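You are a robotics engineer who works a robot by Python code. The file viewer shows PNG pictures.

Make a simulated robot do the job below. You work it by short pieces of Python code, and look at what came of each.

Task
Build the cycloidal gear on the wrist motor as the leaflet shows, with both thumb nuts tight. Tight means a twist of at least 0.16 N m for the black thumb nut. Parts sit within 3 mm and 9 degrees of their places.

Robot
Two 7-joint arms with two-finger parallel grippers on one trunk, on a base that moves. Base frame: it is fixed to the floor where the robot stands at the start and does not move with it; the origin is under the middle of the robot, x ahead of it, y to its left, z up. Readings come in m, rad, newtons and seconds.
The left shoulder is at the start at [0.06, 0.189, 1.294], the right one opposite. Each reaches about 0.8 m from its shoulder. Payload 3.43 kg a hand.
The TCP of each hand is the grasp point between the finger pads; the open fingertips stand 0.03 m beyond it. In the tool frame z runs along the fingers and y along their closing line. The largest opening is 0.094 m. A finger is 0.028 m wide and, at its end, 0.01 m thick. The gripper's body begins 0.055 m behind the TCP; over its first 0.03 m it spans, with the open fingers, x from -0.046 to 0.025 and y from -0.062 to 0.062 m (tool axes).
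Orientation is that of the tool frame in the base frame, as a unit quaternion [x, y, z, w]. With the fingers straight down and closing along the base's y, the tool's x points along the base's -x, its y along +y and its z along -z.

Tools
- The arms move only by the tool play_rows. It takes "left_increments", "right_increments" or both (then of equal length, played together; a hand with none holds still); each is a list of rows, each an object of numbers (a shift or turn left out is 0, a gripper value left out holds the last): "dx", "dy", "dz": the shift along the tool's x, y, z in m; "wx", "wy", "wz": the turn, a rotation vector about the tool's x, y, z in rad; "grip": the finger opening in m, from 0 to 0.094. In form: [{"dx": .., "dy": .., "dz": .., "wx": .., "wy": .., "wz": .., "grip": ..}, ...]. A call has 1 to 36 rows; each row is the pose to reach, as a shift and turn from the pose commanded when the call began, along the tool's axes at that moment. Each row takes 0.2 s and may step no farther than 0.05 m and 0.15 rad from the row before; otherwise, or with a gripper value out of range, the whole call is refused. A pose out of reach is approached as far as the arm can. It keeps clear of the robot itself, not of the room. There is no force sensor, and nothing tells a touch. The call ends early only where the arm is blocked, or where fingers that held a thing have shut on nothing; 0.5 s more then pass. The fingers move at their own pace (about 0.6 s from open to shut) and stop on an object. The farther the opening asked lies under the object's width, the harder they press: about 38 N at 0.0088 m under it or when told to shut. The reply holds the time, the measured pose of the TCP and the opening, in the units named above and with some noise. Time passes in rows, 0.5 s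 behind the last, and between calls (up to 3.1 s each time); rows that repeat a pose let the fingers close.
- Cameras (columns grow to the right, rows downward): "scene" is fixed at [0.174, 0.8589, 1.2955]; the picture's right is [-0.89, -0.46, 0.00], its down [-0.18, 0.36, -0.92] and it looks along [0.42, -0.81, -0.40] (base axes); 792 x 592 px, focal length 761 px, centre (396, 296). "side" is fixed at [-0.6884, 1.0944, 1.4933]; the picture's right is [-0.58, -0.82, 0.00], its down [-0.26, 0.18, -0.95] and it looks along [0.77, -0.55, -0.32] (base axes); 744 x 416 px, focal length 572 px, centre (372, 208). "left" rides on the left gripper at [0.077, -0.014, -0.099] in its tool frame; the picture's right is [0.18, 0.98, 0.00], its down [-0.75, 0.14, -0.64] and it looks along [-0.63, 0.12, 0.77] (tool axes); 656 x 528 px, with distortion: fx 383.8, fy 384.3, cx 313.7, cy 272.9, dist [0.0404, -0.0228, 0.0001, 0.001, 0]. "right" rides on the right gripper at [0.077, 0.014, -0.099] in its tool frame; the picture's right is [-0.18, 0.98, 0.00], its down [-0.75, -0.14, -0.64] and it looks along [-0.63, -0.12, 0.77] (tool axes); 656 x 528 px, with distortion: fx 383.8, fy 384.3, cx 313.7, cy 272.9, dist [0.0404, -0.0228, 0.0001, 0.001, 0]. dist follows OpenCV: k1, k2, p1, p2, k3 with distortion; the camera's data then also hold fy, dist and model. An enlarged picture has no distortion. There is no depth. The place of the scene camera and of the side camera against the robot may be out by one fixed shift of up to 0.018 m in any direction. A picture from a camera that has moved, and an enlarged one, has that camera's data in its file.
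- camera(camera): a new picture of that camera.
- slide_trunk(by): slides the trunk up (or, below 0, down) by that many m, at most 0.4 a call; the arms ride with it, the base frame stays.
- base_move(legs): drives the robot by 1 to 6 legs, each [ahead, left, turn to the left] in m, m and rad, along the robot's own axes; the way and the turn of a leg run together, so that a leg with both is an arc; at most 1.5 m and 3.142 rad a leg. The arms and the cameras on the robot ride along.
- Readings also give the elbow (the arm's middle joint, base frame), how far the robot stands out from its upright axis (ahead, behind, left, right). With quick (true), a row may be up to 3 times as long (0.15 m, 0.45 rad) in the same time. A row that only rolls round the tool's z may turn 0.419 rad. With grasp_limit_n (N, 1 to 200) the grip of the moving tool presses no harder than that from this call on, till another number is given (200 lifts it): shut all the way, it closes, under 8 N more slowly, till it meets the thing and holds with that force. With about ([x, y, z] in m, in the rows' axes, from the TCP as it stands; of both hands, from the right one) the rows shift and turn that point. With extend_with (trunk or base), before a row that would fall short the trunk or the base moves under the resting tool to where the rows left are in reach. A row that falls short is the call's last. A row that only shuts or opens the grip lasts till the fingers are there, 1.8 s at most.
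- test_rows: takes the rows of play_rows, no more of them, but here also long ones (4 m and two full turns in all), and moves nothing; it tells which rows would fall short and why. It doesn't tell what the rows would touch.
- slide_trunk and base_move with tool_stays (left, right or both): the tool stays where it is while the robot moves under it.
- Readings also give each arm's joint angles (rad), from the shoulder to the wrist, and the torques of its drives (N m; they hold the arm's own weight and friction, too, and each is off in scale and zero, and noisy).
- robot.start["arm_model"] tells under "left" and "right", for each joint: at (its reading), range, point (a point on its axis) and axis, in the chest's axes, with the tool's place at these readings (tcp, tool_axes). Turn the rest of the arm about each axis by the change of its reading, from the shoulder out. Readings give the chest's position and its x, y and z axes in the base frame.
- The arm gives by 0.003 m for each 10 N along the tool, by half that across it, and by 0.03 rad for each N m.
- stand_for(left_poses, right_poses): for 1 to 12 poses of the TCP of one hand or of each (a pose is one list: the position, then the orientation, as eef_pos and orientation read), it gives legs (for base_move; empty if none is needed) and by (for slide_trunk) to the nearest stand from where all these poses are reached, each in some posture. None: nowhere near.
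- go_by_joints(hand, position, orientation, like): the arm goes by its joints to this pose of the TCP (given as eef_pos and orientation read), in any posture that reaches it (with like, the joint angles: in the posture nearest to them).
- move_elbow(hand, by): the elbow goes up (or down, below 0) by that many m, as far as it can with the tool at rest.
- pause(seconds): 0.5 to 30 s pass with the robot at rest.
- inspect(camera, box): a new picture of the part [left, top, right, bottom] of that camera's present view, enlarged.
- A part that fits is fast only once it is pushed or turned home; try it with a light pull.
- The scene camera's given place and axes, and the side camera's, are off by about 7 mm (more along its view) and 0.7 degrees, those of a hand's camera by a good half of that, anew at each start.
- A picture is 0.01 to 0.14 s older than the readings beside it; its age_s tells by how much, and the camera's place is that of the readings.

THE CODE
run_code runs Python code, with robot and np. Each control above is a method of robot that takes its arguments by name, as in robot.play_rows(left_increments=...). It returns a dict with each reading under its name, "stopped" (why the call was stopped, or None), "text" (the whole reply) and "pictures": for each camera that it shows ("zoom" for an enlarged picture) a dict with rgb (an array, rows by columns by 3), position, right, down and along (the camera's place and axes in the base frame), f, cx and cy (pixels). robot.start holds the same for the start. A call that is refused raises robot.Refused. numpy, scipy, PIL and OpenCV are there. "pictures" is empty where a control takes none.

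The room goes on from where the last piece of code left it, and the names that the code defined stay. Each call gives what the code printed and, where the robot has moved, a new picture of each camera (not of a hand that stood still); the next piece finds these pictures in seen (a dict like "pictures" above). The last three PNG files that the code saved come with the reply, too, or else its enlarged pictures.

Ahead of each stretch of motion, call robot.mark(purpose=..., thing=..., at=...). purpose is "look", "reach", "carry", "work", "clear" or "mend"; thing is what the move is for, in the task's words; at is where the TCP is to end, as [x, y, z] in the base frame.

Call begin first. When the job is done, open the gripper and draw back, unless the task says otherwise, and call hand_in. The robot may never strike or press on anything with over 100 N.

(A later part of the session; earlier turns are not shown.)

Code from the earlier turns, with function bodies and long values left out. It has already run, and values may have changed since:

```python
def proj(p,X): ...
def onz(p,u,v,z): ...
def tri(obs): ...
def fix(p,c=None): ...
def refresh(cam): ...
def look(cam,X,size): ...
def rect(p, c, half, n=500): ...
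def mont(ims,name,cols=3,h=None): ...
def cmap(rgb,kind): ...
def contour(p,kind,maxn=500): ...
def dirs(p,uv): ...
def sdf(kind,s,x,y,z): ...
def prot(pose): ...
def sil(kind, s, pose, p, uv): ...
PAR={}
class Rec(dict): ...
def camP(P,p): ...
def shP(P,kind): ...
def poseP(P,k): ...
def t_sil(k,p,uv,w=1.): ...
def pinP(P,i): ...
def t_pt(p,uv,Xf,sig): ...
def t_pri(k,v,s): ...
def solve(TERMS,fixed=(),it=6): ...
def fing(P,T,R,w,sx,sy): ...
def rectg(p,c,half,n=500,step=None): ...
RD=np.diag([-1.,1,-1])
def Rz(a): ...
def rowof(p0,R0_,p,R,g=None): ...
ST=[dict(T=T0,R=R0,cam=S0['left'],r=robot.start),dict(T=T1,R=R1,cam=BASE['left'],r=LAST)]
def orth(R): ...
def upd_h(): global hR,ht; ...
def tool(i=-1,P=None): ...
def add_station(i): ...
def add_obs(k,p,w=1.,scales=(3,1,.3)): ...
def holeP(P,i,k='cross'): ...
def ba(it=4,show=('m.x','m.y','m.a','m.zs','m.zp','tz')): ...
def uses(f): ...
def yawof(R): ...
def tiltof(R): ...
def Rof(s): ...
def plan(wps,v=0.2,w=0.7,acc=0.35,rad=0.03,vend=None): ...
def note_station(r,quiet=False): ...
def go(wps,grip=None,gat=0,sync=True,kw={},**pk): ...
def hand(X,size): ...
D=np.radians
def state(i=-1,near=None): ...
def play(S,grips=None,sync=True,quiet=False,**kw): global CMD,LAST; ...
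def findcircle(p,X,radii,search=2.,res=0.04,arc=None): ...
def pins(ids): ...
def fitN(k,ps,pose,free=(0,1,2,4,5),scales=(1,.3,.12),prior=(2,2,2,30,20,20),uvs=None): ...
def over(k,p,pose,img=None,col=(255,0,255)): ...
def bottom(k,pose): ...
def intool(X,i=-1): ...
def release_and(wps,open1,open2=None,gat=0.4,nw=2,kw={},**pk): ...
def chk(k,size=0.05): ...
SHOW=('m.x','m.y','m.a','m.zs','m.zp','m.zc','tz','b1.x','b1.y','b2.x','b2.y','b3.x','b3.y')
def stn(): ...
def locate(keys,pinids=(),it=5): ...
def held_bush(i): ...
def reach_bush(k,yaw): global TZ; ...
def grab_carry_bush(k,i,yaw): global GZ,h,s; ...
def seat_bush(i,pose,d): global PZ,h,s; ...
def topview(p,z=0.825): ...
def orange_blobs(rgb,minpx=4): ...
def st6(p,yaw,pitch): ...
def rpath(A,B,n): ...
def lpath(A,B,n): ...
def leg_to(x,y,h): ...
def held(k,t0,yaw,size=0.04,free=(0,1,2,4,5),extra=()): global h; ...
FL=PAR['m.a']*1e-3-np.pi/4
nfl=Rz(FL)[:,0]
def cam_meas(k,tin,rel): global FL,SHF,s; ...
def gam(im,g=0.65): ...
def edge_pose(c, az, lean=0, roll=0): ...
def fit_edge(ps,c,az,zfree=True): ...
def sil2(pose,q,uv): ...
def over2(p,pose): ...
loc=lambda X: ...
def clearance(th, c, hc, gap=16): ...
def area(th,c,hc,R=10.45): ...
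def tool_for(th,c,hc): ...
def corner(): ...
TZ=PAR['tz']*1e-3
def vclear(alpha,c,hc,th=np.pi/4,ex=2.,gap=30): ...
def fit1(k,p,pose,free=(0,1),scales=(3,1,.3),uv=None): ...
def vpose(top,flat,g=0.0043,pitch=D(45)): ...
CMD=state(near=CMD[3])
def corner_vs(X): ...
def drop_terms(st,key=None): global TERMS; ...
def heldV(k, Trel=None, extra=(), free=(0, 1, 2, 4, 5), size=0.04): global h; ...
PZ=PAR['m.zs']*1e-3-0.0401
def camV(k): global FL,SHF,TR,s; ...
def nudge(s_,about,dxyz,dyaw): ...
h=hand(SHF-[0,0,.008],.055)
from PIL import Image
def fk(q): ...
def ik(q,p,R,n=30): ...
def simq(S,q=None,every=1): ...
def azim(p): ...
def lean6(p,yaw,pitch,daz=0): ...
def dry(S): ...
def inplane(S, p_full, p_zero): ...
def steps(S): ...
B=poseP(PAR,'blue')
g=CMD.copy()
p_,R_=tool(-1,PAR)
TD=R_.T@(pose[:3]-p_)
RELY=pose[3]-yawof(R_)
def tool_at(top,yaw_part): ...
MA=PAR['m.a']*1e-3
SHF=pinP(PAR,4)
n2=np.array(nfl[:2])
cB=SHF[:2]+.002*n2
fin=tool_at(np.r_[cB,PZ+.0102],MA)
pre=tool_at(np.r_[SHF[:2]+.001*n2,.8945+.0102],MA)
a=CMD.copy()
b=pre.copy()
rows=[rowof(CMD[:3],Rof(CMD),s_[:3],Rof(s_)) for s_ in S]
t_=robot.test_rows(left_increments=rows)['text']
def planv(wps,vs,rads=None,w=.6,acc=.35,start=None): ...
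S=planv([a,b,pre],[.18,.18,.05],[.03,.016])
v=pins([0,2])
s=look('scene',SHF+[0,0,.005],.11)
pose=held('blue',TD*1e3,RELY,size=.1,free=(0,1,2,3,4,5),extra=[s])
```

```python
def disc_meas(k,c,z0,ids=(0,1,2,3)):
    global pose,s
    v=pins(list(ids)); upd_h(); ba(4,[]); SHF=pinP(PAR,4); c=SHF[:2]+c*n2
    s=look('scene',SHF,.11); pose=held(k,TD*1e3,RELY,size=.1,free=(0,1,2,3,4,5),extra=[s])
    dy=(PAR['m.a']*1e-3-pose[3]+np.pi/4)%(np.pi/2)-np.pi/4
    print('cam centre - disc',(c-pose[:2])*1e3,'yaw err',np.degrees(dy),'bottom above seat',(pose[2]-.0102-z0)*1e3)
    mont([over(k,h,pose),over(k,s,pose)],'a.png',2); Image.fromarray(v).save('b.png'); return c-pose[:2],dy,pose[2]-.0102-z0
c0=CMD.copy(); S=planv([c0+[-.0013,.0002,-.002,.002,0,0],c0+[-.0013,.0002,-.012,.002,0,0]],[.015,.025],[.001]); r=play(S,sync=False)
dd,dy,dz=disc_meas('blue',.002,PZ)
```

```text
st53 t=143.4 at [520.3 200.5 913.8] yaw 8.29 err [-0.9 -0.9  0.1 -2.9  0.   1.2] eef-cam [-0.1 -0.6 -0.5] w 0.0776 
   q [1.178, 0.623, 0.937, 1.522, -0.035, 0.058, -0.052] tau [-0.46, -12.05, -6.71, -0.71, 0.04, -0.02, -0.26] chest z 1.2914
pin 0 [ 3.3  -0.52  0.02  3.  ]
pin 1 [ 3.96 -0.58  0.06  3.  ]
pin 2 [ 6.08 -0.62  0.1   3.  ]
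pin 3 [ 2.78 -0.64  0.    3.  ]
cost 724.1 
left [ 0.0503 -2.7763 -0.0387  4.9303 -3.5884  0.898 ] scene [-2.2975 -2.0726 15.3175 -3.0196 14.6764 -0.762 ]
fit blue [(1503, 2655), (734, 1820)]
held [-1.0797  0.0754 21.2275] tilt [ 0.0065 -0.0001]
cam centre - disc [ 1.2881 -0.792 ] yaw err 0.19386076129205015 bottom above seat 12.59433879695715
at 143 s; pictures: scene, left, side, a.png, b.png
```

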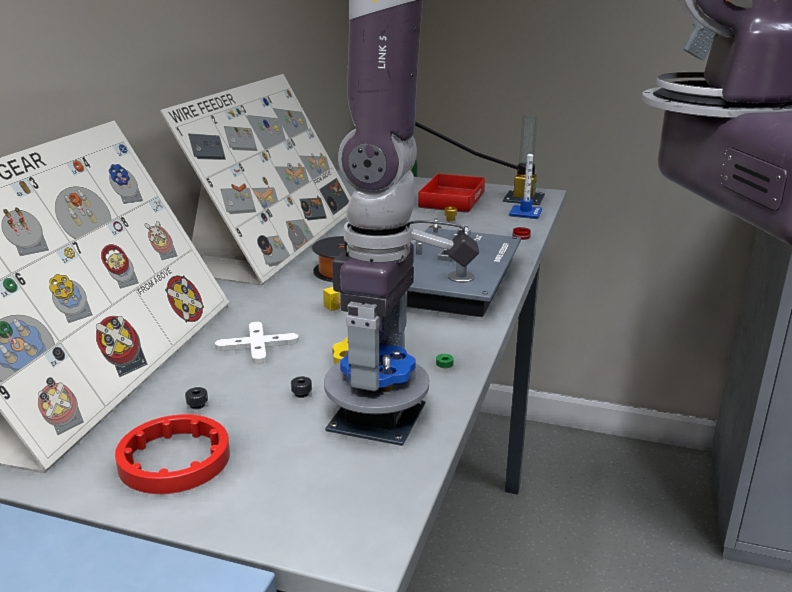

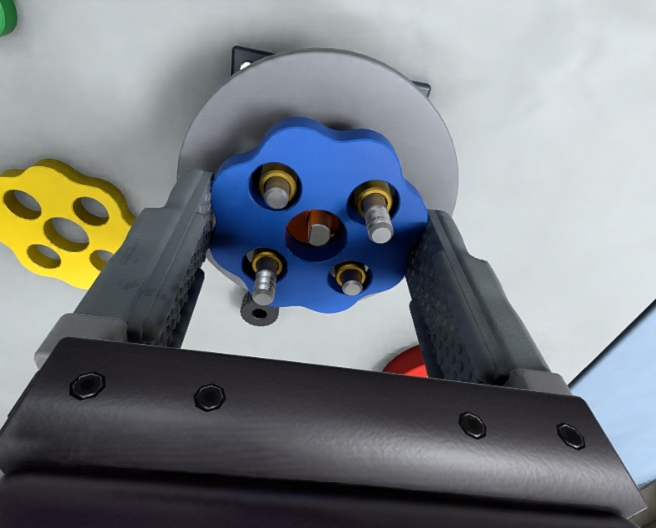

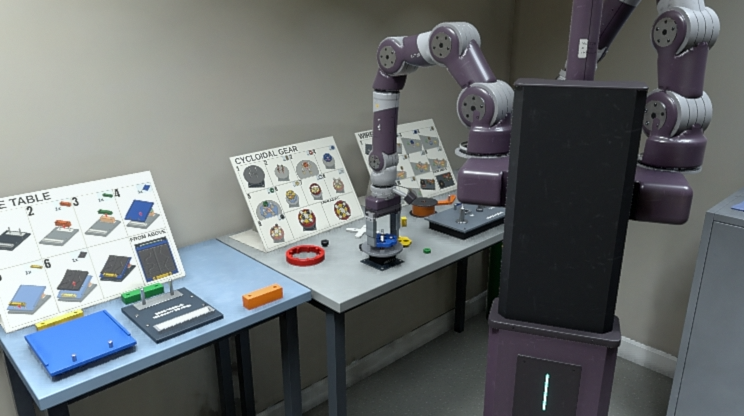

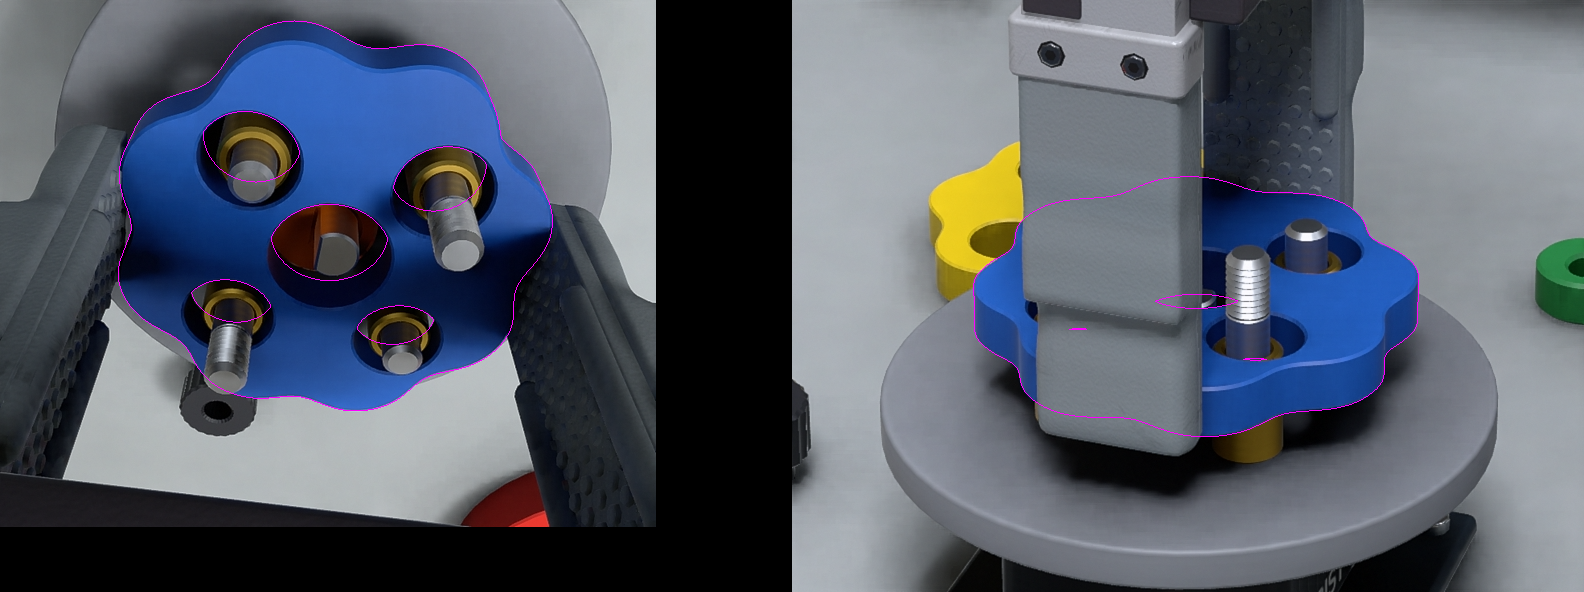

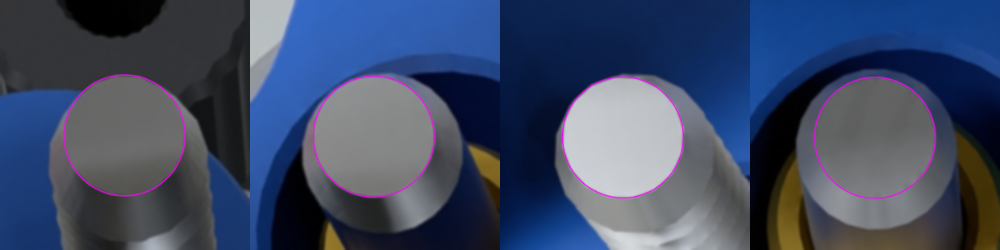

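```python
c0=CMD.copy(); S=planv([c0+[.0009,-.0007,-.001,.002,0,0],c0+[.0009,-.0007,-.0118,.002,0,0]],[.01,.015],[.0006]); r=play(S,sync=False)
dd,dy,dz=disc_meas('blue',.002,PZ)
```

```text
st54 t=144.8 at [521.9 200.8 908.8] yaw 8.84 err [-0.2  0.1  6.9  4.6 -1.5 -4.9] eef-cam [-0.3  0.3  0.3] w 0.0777 
   q [1.178, 0.611, 0.993, 1.459, 0.024, 0.073, -0.103] tau [-0.52, -6.36, -2.73, 0.11, -0.02, 0.19, -0.23] chest z 1.2926
pin 0 [ 3.46 -0.68  0.    2.95]
pin 1 [ 3.02 -0.66 -0.24  2.95]
pin 2 [ 6.06 -0.44 -0.28  2.95]
pin 3 [ 2.61 -0.36 -0.02  2.95]
cost 724.6 
left [ 0.0559 -2.7881 -0.0517  4.8672 -3.5601  0.9293] scene [-2.2686 -2.0445 15.3344 -3.0196 14.6636 -0.7692]
fit blue [(1444, 2596), (811, 1766)]
held [-0.9929  0.2413 20.2052] tilt [-0.0196 -0.0088]
cam centre - disc [ 0.1258 -0.3054] yaw err -0.334149805691164 bottom above seat 8.729200229906308
at 145 s; pictures: scene, left, side, a.png, b.png
```

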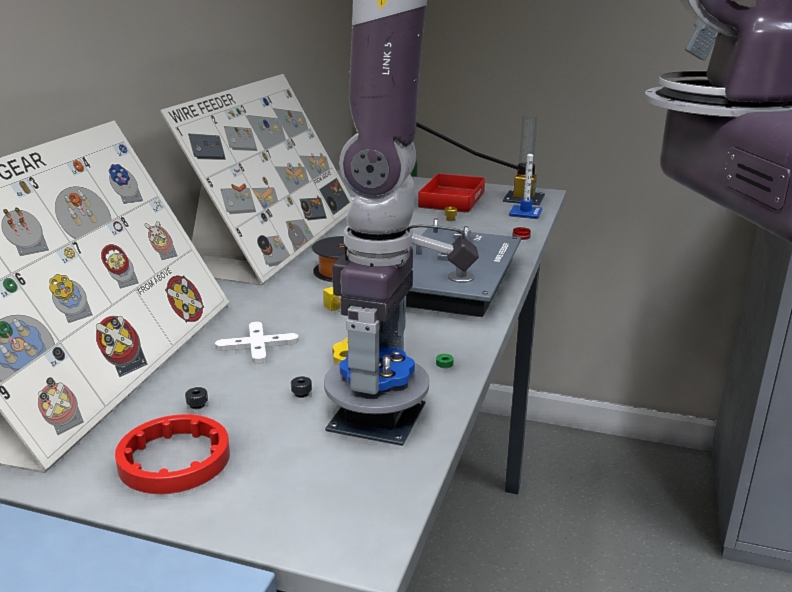

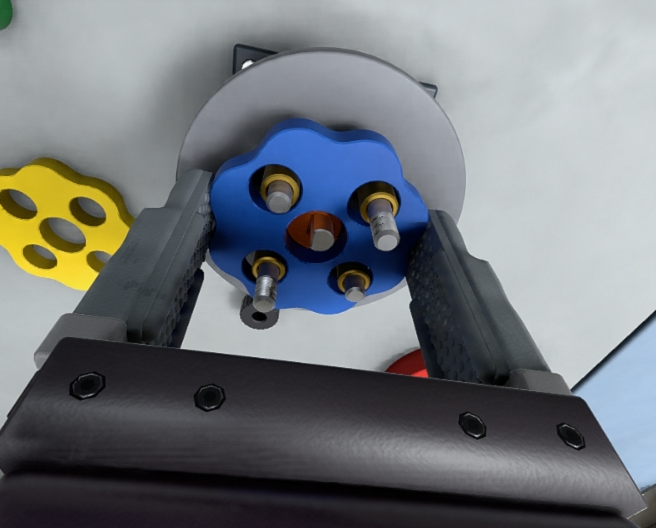

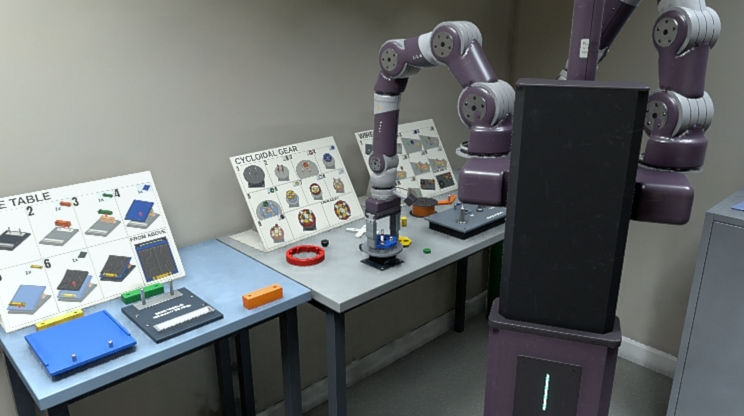

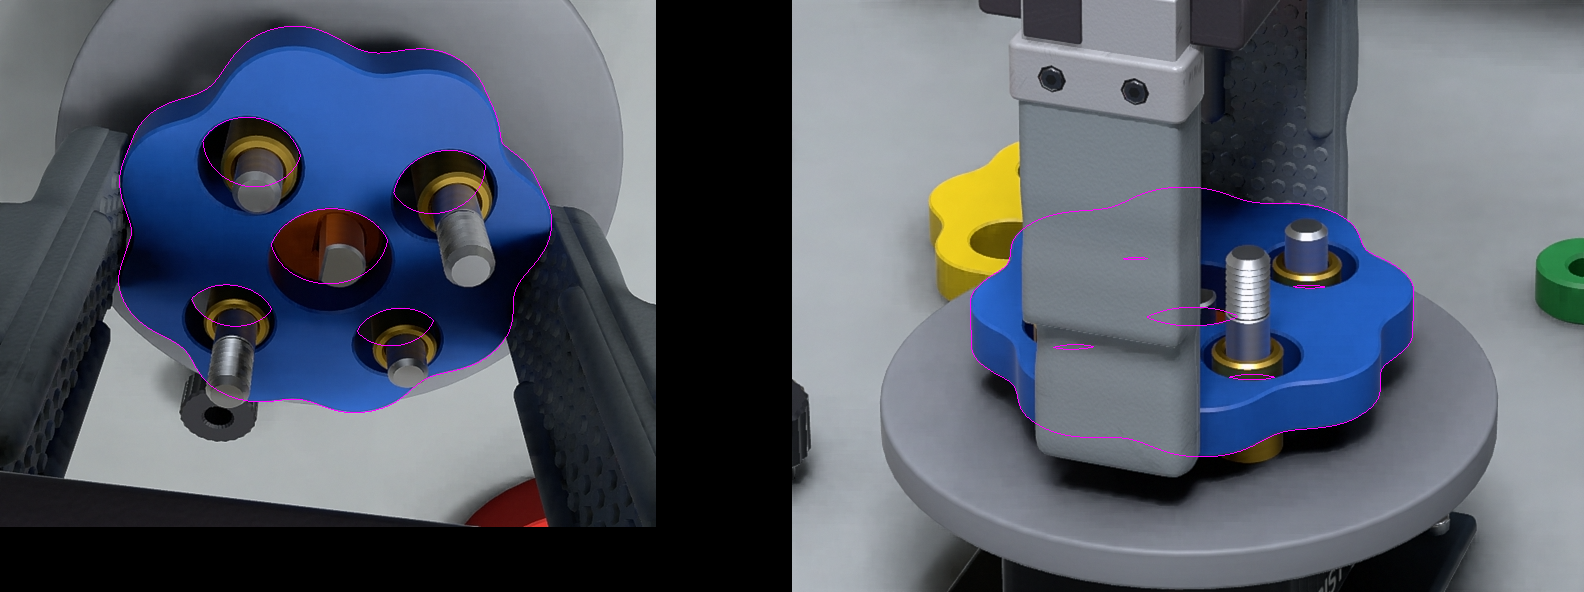

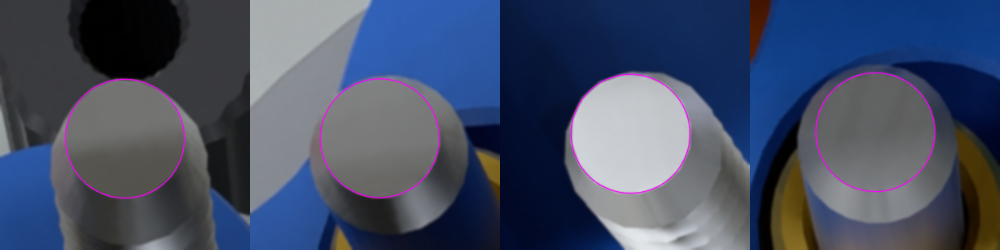

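```python
c0=CMD.copy(); S=[c0+[0,0,.004,0,0,0],c0+[.0001,-.0004,.007,-.002,0,0],c0+[.0001,-.0007,.0065,-.003,0,0],c0+[.0001,-.0007,.005,-.003,0,0],c0+[.0001,-.0007,.003,-.003,0,0]]; r=play(S,sync=False)
TD=np.array([-1,.2,20.3])*1e-3; dd,dy,dz=disc_meas('blue',.002,PZ)
```

```text
st55 t=146.0 at [521.6 200.6 909.1] yaw 8.30 err [-0.6  0.6  4.3 -1.8 -0.3 -0.3] eef-cam [ 0.2  0.3 -0. ] w 0.0776 
   q [1.176, 0.609, 0.997, 1.457, 0.003, 0.077, -0.089] tau [-0.78, -8.39, -5.33, -0.68, -0.01, -0.13, -0.2] chest z 1.2917
pin 0 [ 3.34 -1.12  0.    2.95]
pin 1 [ 3.07 -1.08 -0.1   3.  ]
pin 2 [ 6.06 -1.   -0.1   2.95]
pin 3 [ 2.61 -1.02  0.    3.  ]
cost 726.3 
left [ 0.0564 -2.7815 -0.0469  4.8628 -3.5398  0.9193] scene [-2.2375 -2.0308 15.3485 -3.0192 14.6502 -0.779 ]
fit blue [(1461, 2613), (805, 1818)]
held [-1.0316  0.1949 20.1791] tilt [-0.0207 -0.0039]
cam centre - disc [ 0.2403 -0.2387] yaw err 0.10780772063132575 bottom above seat 9.065878141481743
at 146 s; pictures: scene, side, a.png, b.png
```

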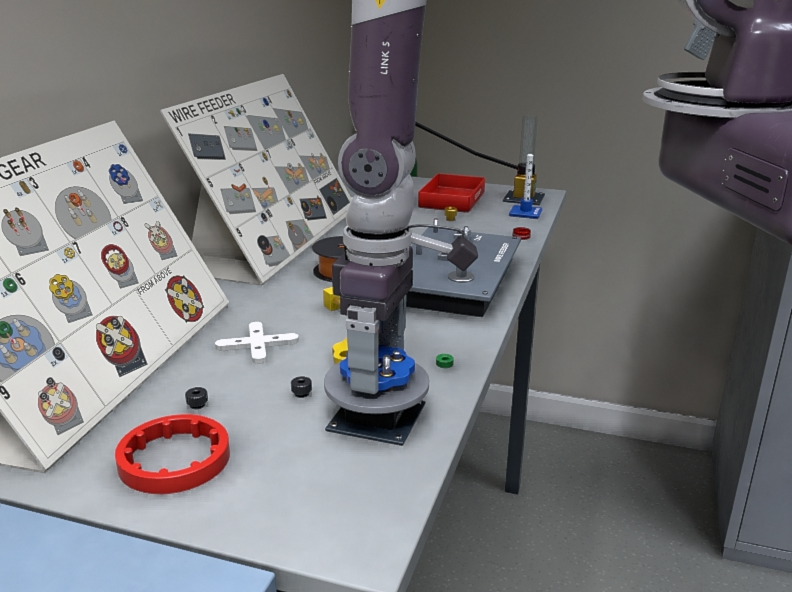

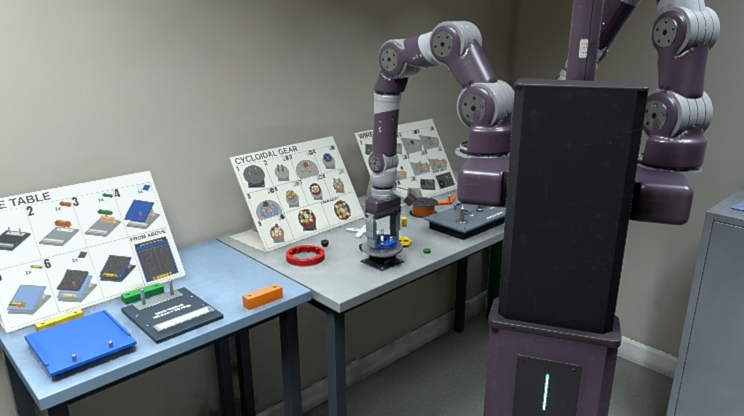

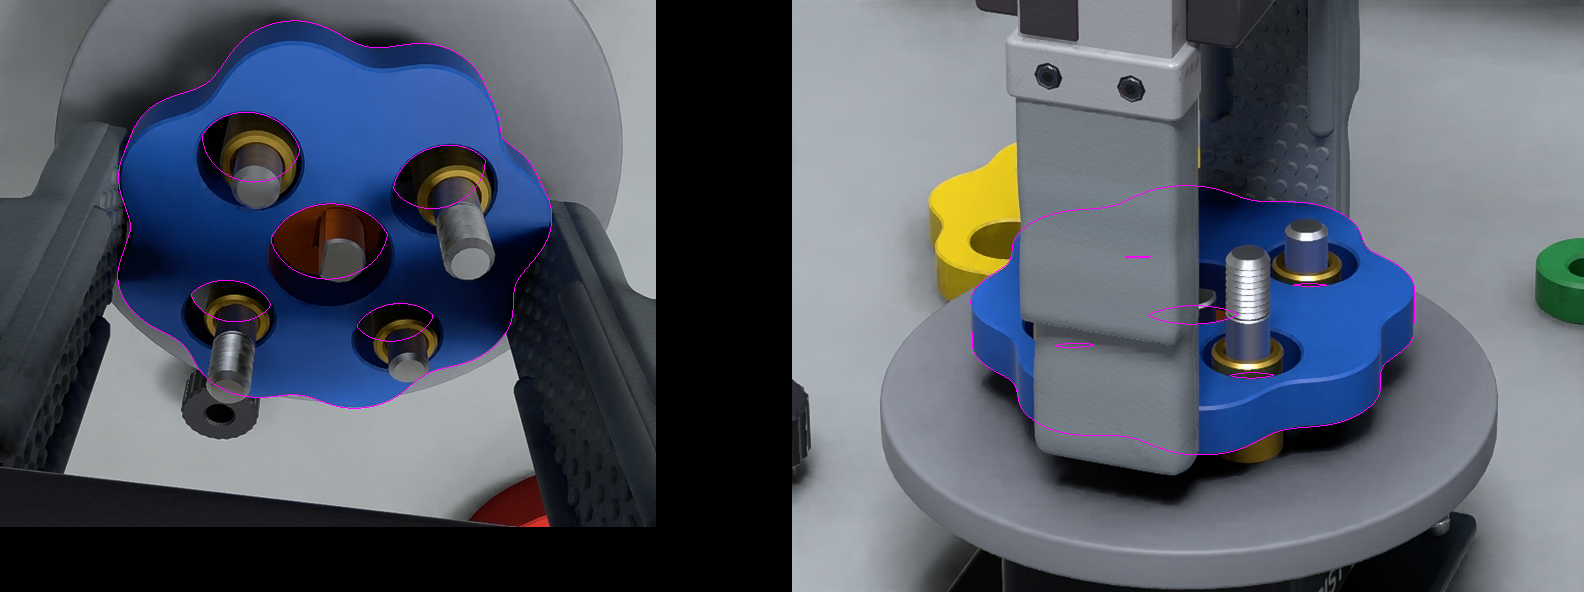

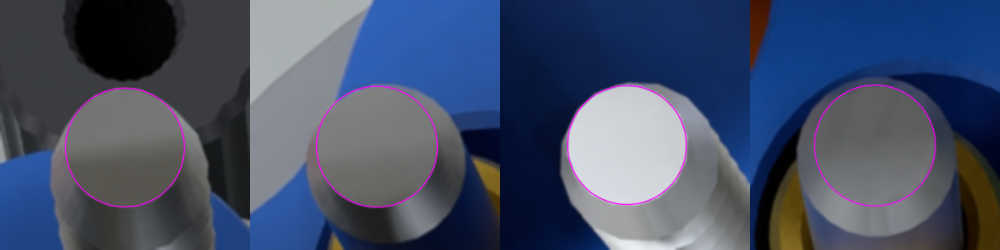

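```python
h2=hand(SHF-[0,.002,.007],.032); q=camP(PAR,h2)
im=gam(h2['rgb'],.5); im2=gam(rect(q,np.r_[SHF[:2]+.002*n2,PZ+.010],.016),.5)
p49=dict(ST[49]['cam']); p49['st']=49
op=np.r_[SHF[:2]+.002*n2,PZ+.010,FL,0,0]
mont([im,im2,over('orange',h2,op,im.copy())],'a.png',3)
```

```text
at 146 s; pictures: a.png
```

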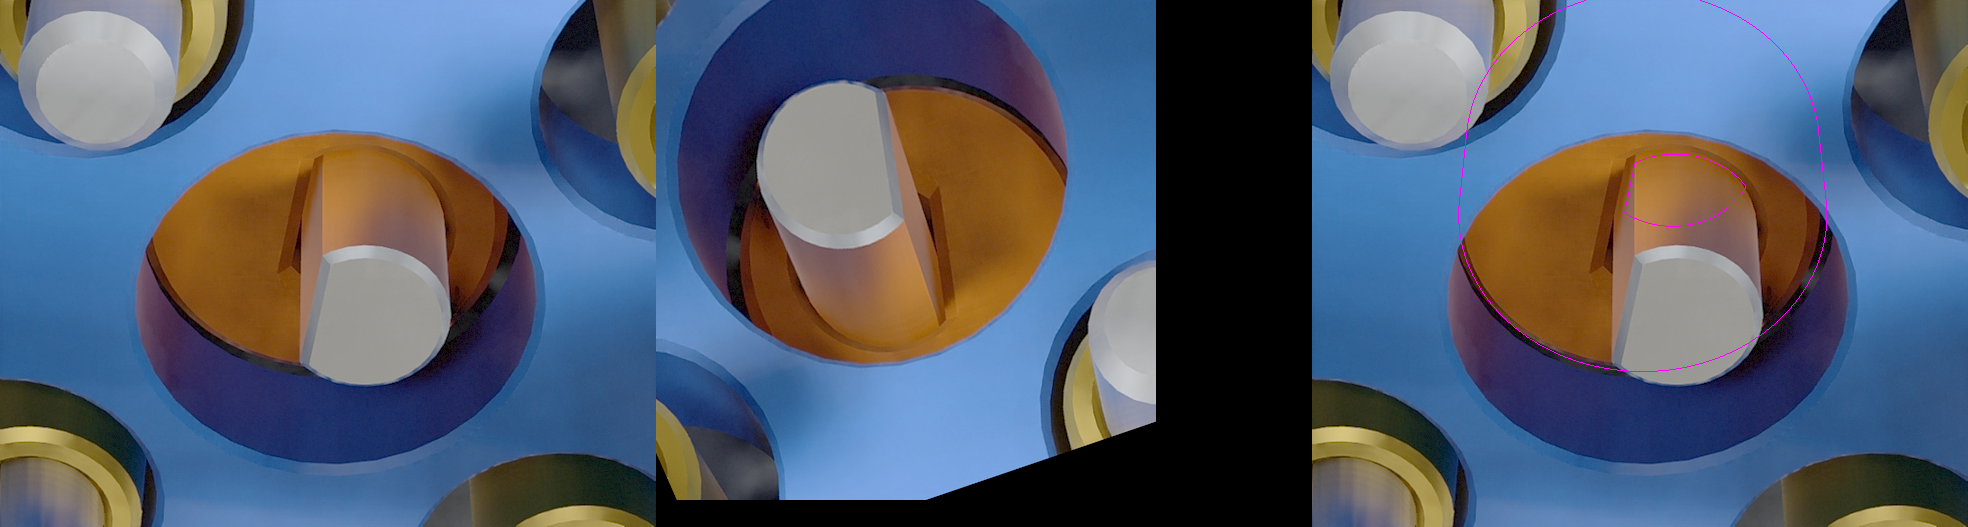

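```python
c0=CMD.copy(); S=[c0+[.0002,-.0003,.002,0,0,0],c0+[.0003,-.0006,.0025,0,0,0],c0+[.0005,-.0009,.002,0,0,0],c0+[.0005,-.0009,.0,0,0,0]]; r=play(S,sync=False)
dd,dy,dz=disc_meas('blue',.002,PZ)
h2=hand(SHF-[0,.002,.007],.032); q=camP(PAR,h2); mont([gam(h2['rgb'],.5),gam(rect(q,np.r_[SHF[:2]+.002*n2,PZ+.010],.016),.5)],'b.png',2)
```

```text
st56 t=147.1 at [522.4 199.7 905.5] yaw 8.27 err [-0.3  0.6  0.6 -2.3  0.2  1.8] eef-cam [-0.3 -0.   1. ] w 0.0776 
   q [1.173, 0.618, 1.0, 1.45, -0.017, 0.073, -0.063] tau [-0.82, -11.96, -6.56, -0.31, 0.09, 0.05, -0.29] chest z 1.2906
pin 0 [ 4.05 -1.36  0.1   2.95]
pin 1 [ 2.93 -1.14 -0.3   2.95]
pin 2 [ 5.76 -0.8  -0.26  2.95]
pin 3 [ 2.27 -0.84  0.2   2.95]
cost 727.8 
left [ 0.0605 -2.7566 -0.0912  4.8889 -3.5387  0.8872] scene [-2.2309 -2.038  15.284  -3.0237 14.627  -0.7864]
fit blue [(1415, 2601), (765, 1736)]
held [-1.011   0.1956 20.1364] tilt [-0.0203 -0.0021]
cam centre - disc [-0.3681  0.6376] yaw err 0.1206283466416587 bottom above seat 5.232331387225453
at 147 s; pictures: scene, left, side, a.png, b.png
```

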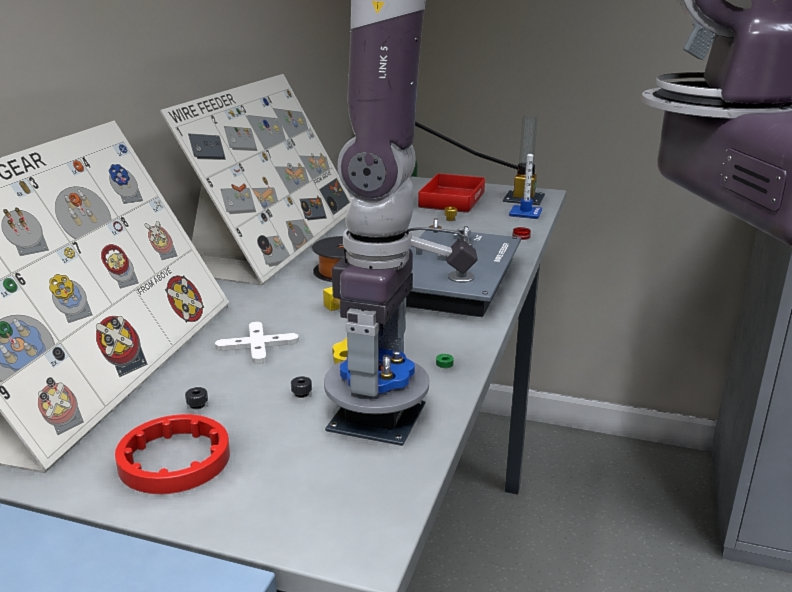

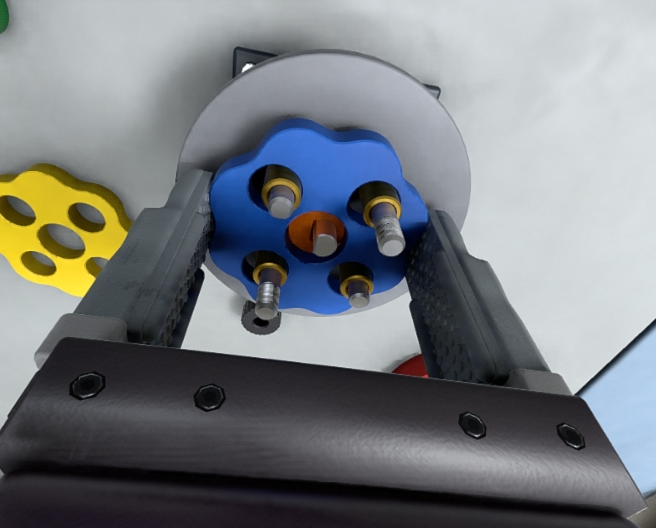

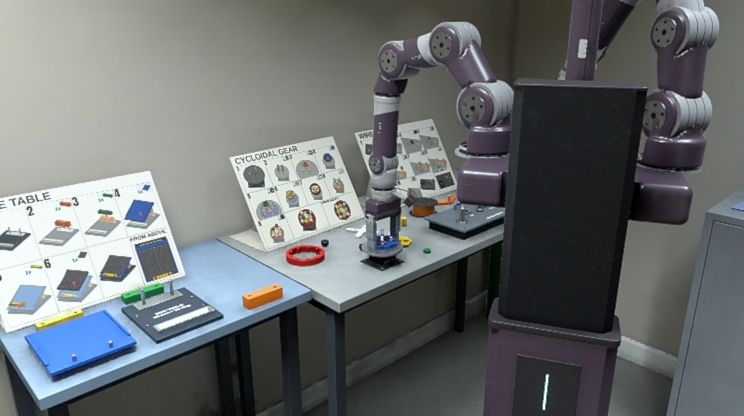

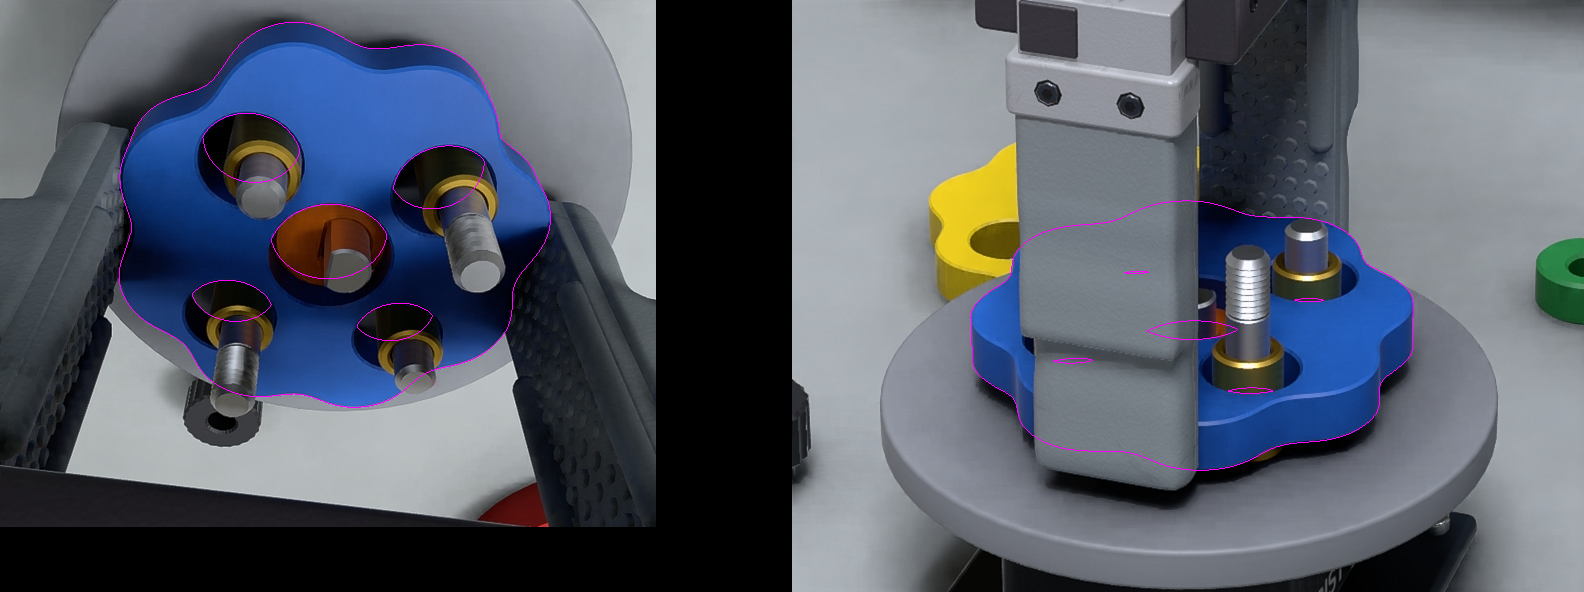

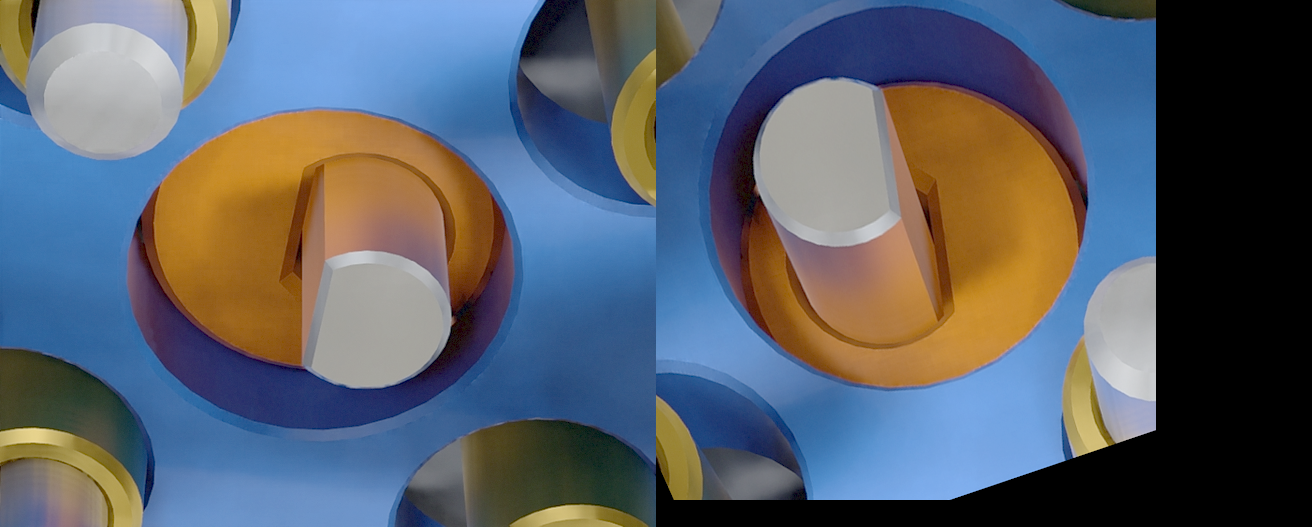

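```python
for al in [-19,-71,161,100,105,109,113,118]:
    out=[]
    for c in [-3,-1.5,0,1.5,3]:
        hs=np.arange(16,32,.1); ok=[hh for hh in hs if vclear(D(al),c,hh,ex=-2.,gap=28).min()>0.]; out.append(round(ok[0],1) if ok else None)
    print(al,out)
print('orange',[hh for hh in hs if vclear(D(-19),.5,hh,ex=2.,gap=28).min()>0.][0])
G=poseP(PAR,'green'); print(G,np.degrees(G[3])); ALPHA=D(109); GF=D(135.7)
gp=vpose(G,GF); gm=vpose(np.r_[SHF[:2]-.002*n2,SHF[2]+.0112],FL)
gp[3]-=2*np.pi; print(gp,gm)
st=CMD+[0,0,-.004,0,0,0]; u1=st+[0,0,.065,0,0,0]; m1=gp.copy(); m1[2]=.955; m1[4:]*=.8
S1=planv([u1,m1,gp+[0,0,.02,0,0,0]],[.15,.2,.12],[.015,.04],start=st); print(np.round(S1,3)); q=simq(S1,every=2)
S2=[]
for t in np.linspace(0,1,12):
    S2.append(st6(gp[:3]+(gm[:3]-gp[:3])*t+[0,0,(.96-gp[2])*(1-t)+(.96-gm[2])*t],gp[3]+(gm[3]-gp[3])*t,D(45)))
S2.append(gm); q=simq([gp]+S2,q); dry(list(S1)+[gp]+S2)
s=look('scene',G[:3],.04); mont([over('green',s,np.r_[G[:3],GF]),gam(rect(camP(PAR,s),G,.0125))],'a.png',2)
```

```text
-19 [np.float64(25.2), np.float64(23.5), np.float64(22.1), np.float64(22.8), np.float64(24.3)]
-71 [np.float64(26.8), np.float64(25.4), np.float64(24.0), np.float64(22.3), np.float64(23.0)]
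161 [np.float64(24.5), np.float64(22.8), np.float64(22.1), np.float64(23.6), np.float64(25.1)]
100 [np.float64(24.9), np.float64(24.5), np.float64(26.0), np.float64(27.5), np.float64(29.0)]
105 [np.float64(24.0), np.float64(23.3), np.float64(24.8), np.float64(26.3), np.float64(27.8)]
109 [np.float64(23.0), np.float64(22.5), np.float64(24.0), np.float64(25.5), np.float64(27.0)]
113 [np.float64(24.2), np.float64(23.3), np.float64(24.9), np.float64(26.4), np.float64(27.9)]
118 [np.float64(26.1), np.float64(25.3), np.float64(26.8), np.float64(28.2), np.float64(28.2)]
orange 22.600000000000094
[0.5035 0.0544 0.8299 2.4435] 140.0
[ 0.4933  0.0593  0.8568 -0.4416 -0.3356 -0.7101] [0.5281 0.1944 0.9275 2.0523 0.6961 0.3637]
[[ 0.523  0.199  0.908  0.147  0.     0.   ]
 [ 0.523  0.199  0.928  0.147  0.     0.   ]
 [ 0.523  0.199  0.958  0.144 -0.001 -0.002]
 [ 0.519  0.181  0.964  0.071 -0.034 -0.073]
 [ 0.515  0.162  0.963 -0.01  -0.071 -0.151]
 [ 0.511  0.143  0.961 -0.091 -0.108 -0.229]
 [ 0.507  0.123  0.96  -0.171 -0.145 -0.307]
 [ 0.503  0.104  0.959 -0.252 -0.182 -0.385]
 [ 0.499  0.085  0.957 -0.333 -0.219 -0.463]
 [ 0.495  0.068  0.951 -0.406 -0.256 -0.542]
 [ 0.493  0.06   0.928 -0.439 -0.291 -0.615]
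 [ 0.493  0.059  0.904 -0.442 -0.313 -0.661]
 [ 0.493  0.059  0.884 -0.442 -0.33  -0.698]
 [ 0.493  0.059  0.877 -0.442 -0.336 -0.71 ]]
0 [ 1.17  0.61  1.    1.45 -0.02  0.08 -0.06] 
2 [ 1.17  0.44  0.97  1.58 -0.    0.15 -0.08] 
4 [ 1.12 -0.01  1.57  1.32  0.63  0.16 -0.8 ] 
6 [ 1.04 -0.09  1.66  1.42  2.25  0.22 -2.5 ] 
8 [ 0.93 -0.06  1.66  1.52  2.69  0.49 -3.  ] ERR 0.006
10 [ 0.95  0.04  1.66  1.36  2.58  0.59 -3.  ] ERR 0.060
12 [ 1.    0.52  1.66  0.89  2.53  0.69 -3.  ] ERR 0.098
13 [ 1.01  0.62  1.66  0.79  2.53  0.71 -3.  ] ERR 0.101
0 [ 1.01  0.86  1.66  0.55  2.53  0.71 -3.  ] ERR 0.098
1 [ 1.   -0.19  1.66  1.56  2.53  0.68 -3.  ] ERR 0.056
2 [ 1.   -0.26  1.66  1.63  2.76  0.66 -3.  ] ERR 0.065
3 [ 1.12 -0.28  1.66  1.67  2.86  0.68 -3.  ] ERR 0.073
4 [ 1.33 -0.31  1.66  1.74  2.86  0.71 -3.  ] ERR 0.115
5 [ 1.55 -0.31  1.66  1.79  2.86  0.76 -3.  ] ERR 0.154
6 [ 1.77 -0.31  1.66  1.86  2.86  0.82 -3.  ] ERR 0.179
7 [ 2.1  -0.31  1.66  2.02  2.86  0.96 -3.  ] ERR 0.180
8 [ 2.25 -0.31  1.66  2.04  2.86  0.96 -3.  ] ERR 0.190
9 [ 2.25 -0.31  1.66  2.05  2.86  0.96 -3.  ] ERR 0.237
10 [ 2.25 -0.31  1.66  2.07  2.86  0.96 -3.  ] ERR 0.462
11 [ 2.25 -0.31  1.66  2.09  2.86  0.96 -3.  ] ERR 0.686
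12 [ 2.25 -0.31  1.66  2.11  2.86  0.96 -3.  ] ERR 0.910
13 [ 2.25 -0.31  1.66  2.11  2.86  0.96 -3.  ] ERR 0.910
every row is in reach
at 147 s; pictures: scene, side, a.png
```

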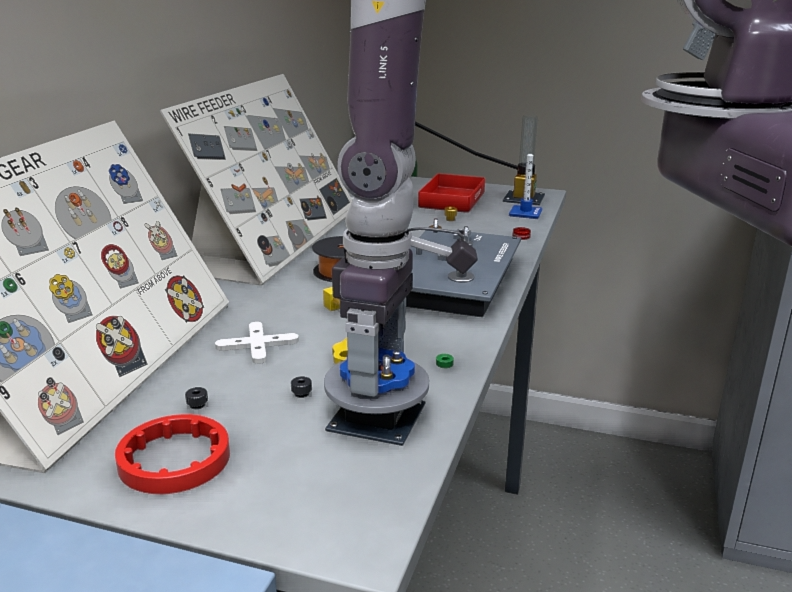

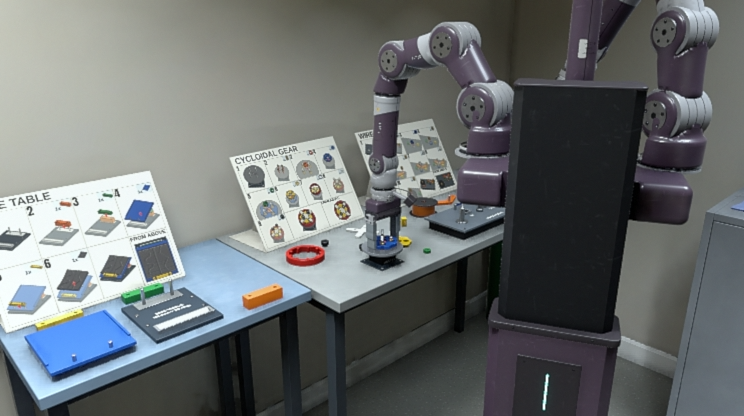

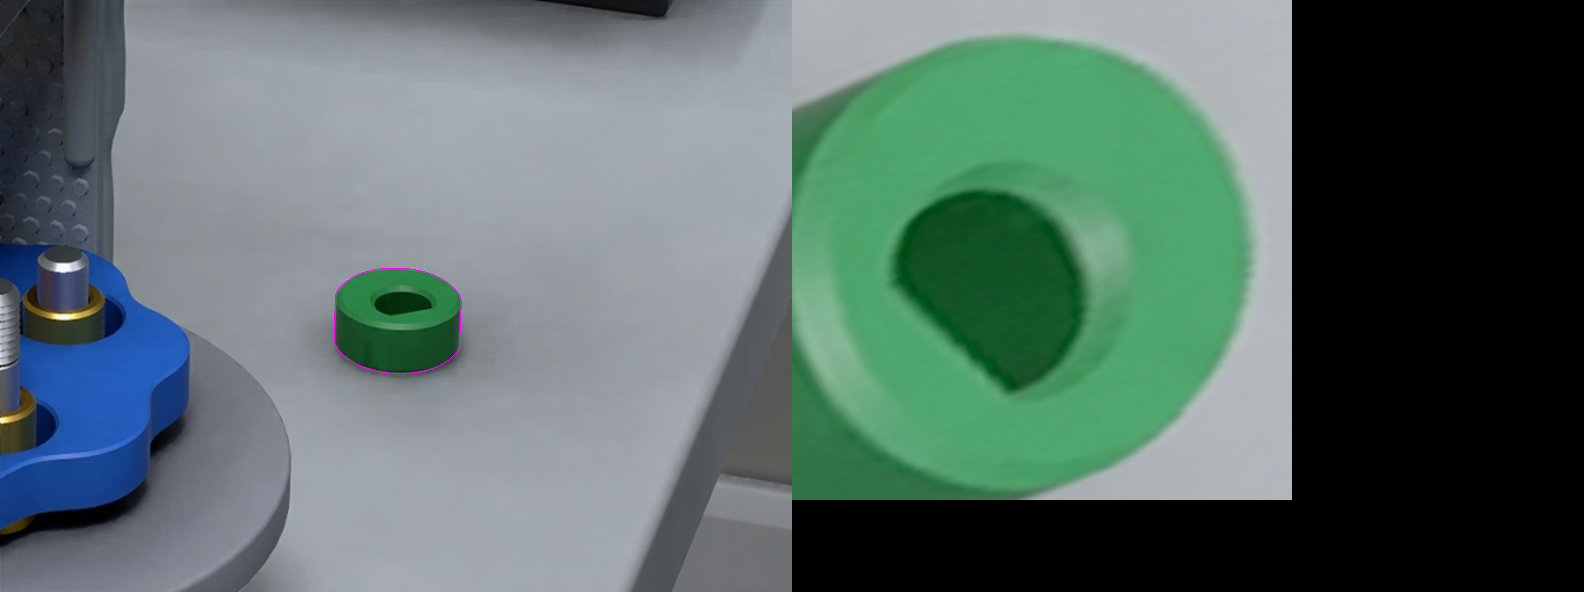

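```python
res=[]
hs=np.arange(20,27,.1)
for al in np.arange(106,113,1.):
  for th in np.arange(43,53,1.):
    for c in [-1,-.5,0,.5]:
        for hh in hs:
            if vclear(D(al),c,hh,th=D(th),ex=-2.,gap=28).min()>0.: res.append((round(hh+.5*abs(c),2),round(hh,1),al,th,c)); break
res.sort(); print(np.array(res[:12]))
print(vclear(D(109),-.5,22.5,th=D(47),ex=-2.,gap=28), vclear(D(-18.2),.56,21.7,ex=2.,gap=28))
```

```text
[[ 22.5   22.5  108.    48.     0.  ]
 [ 22.65  22.4  108.    47.    -0.5 ]
 [ 22.65  22.4  109.    47.    -0.5 ]
 [ 22.65  22.4  109.    48.    -0.5 ]
 [ 22.7   22.2  110.    47.    -1.  ]
 [ 22.7   22.7  107.    48.     0.  ]
 [ 22.7   22.7  109.    49.     0.  ]
 [ 22.8   22.3  109.    47.    -1.  ]
 [ 22.8   22.8  106.    48.     0.  ]
 [ 22.8   22.8  109.    48.     0.  ]
 [ 22.85  22.6  108.    48.    -0.5 ]
 [ 22.9   22.4  109.    46.    -1.  ]]
[0.4182 0.0404 0.1449 1.3699] [-0.5892 -0.3077  0.4519  1.2146]
at 147 s; pictures: none, as the robot has not moved
```

```python
c0=CMD.copy(); e_=c0+[-.0001,.0003,-.0043,0,0,0]
r=play([c0+[0,.0002,-.002,0,0,0],c0+[-.0001,.0003,-.0037,0,0,0],e_],sync=False)
robot.mark(purpose='clear',thing='blue disc',at=[float(x) for x in CMD[:3]])
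r=play([CMD.copy()],{0:.088},sync=False)
s=look('scene',SHF,.11); h=hand(SHF-[0,0,.01],.1)
pose=fitN('blue',[s],np.r_[SHF[:2]+.002*n2,PZ+.0102,MA,0,0],free=(0,1,2,3,4,5)); print((pose[:3]-[SHF[0],SHF[1],PZ+.0102])*1e3,np.degrees(pose[3:]))
mont([gam(h['rgb'],.8),over('blue',s,pose)],'a.png',2)
ALPHA=D(108.5); PIT=D(48); gp=vpose(G,GF,.0045,PIT); gp[3]-=2*np.pi
u1=CMD+[0,0,.062,0,0,0]; m1=gp.copy(); m1[2]=.955; m1[4:]*=.8
S=inplane(planv([u1,m1,gp+[0,0,.018,0,0,0]],[.15,.2,.12],[.015,.04]),PIT,.45); print(steps(S)); dry(S)
```

```text
st57 t=148.0 at [521.5 199.  900.6] yaw 8.37 err [-1.1 -0.4  0.  -0.5  1.   1. ] eef-cam [ 0.6 -0.1  0.1] w 0.0776 
   q [1.173, 0.634, 1.002, 1.438, -0.026, 0.066, -0.054] tau [-1.17, -11.97, -6.43, -0.6, 0.53, 0.2, -0.54] chest z 1.2906
st58 t=148.6 at [521.5 198.7 900.7] yaw 8.32 err [-1.1 -0.7  0.1 -1.5  1.8  1.7] eef-cam [ 0.6 -0.1  0.1] w 0.0875 
   q [1.171, 0.635, 1.0, 1.438, -0.019, 0.07, -0.061] tau [-0.71, -11.2, -6.98, -0.52, 0.19, 0.03, -0.34] chest z 1.2906
fit blue [(712, 1506)]
[-0.0749 -2.9328 -0.5203] [-36.4718   0.0672   0.0692]
(np.float64(0.028035569370087166), 0.1184235210629443)
every row is in reach
at 149 s; pictures: scene, left, side, a.png
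```

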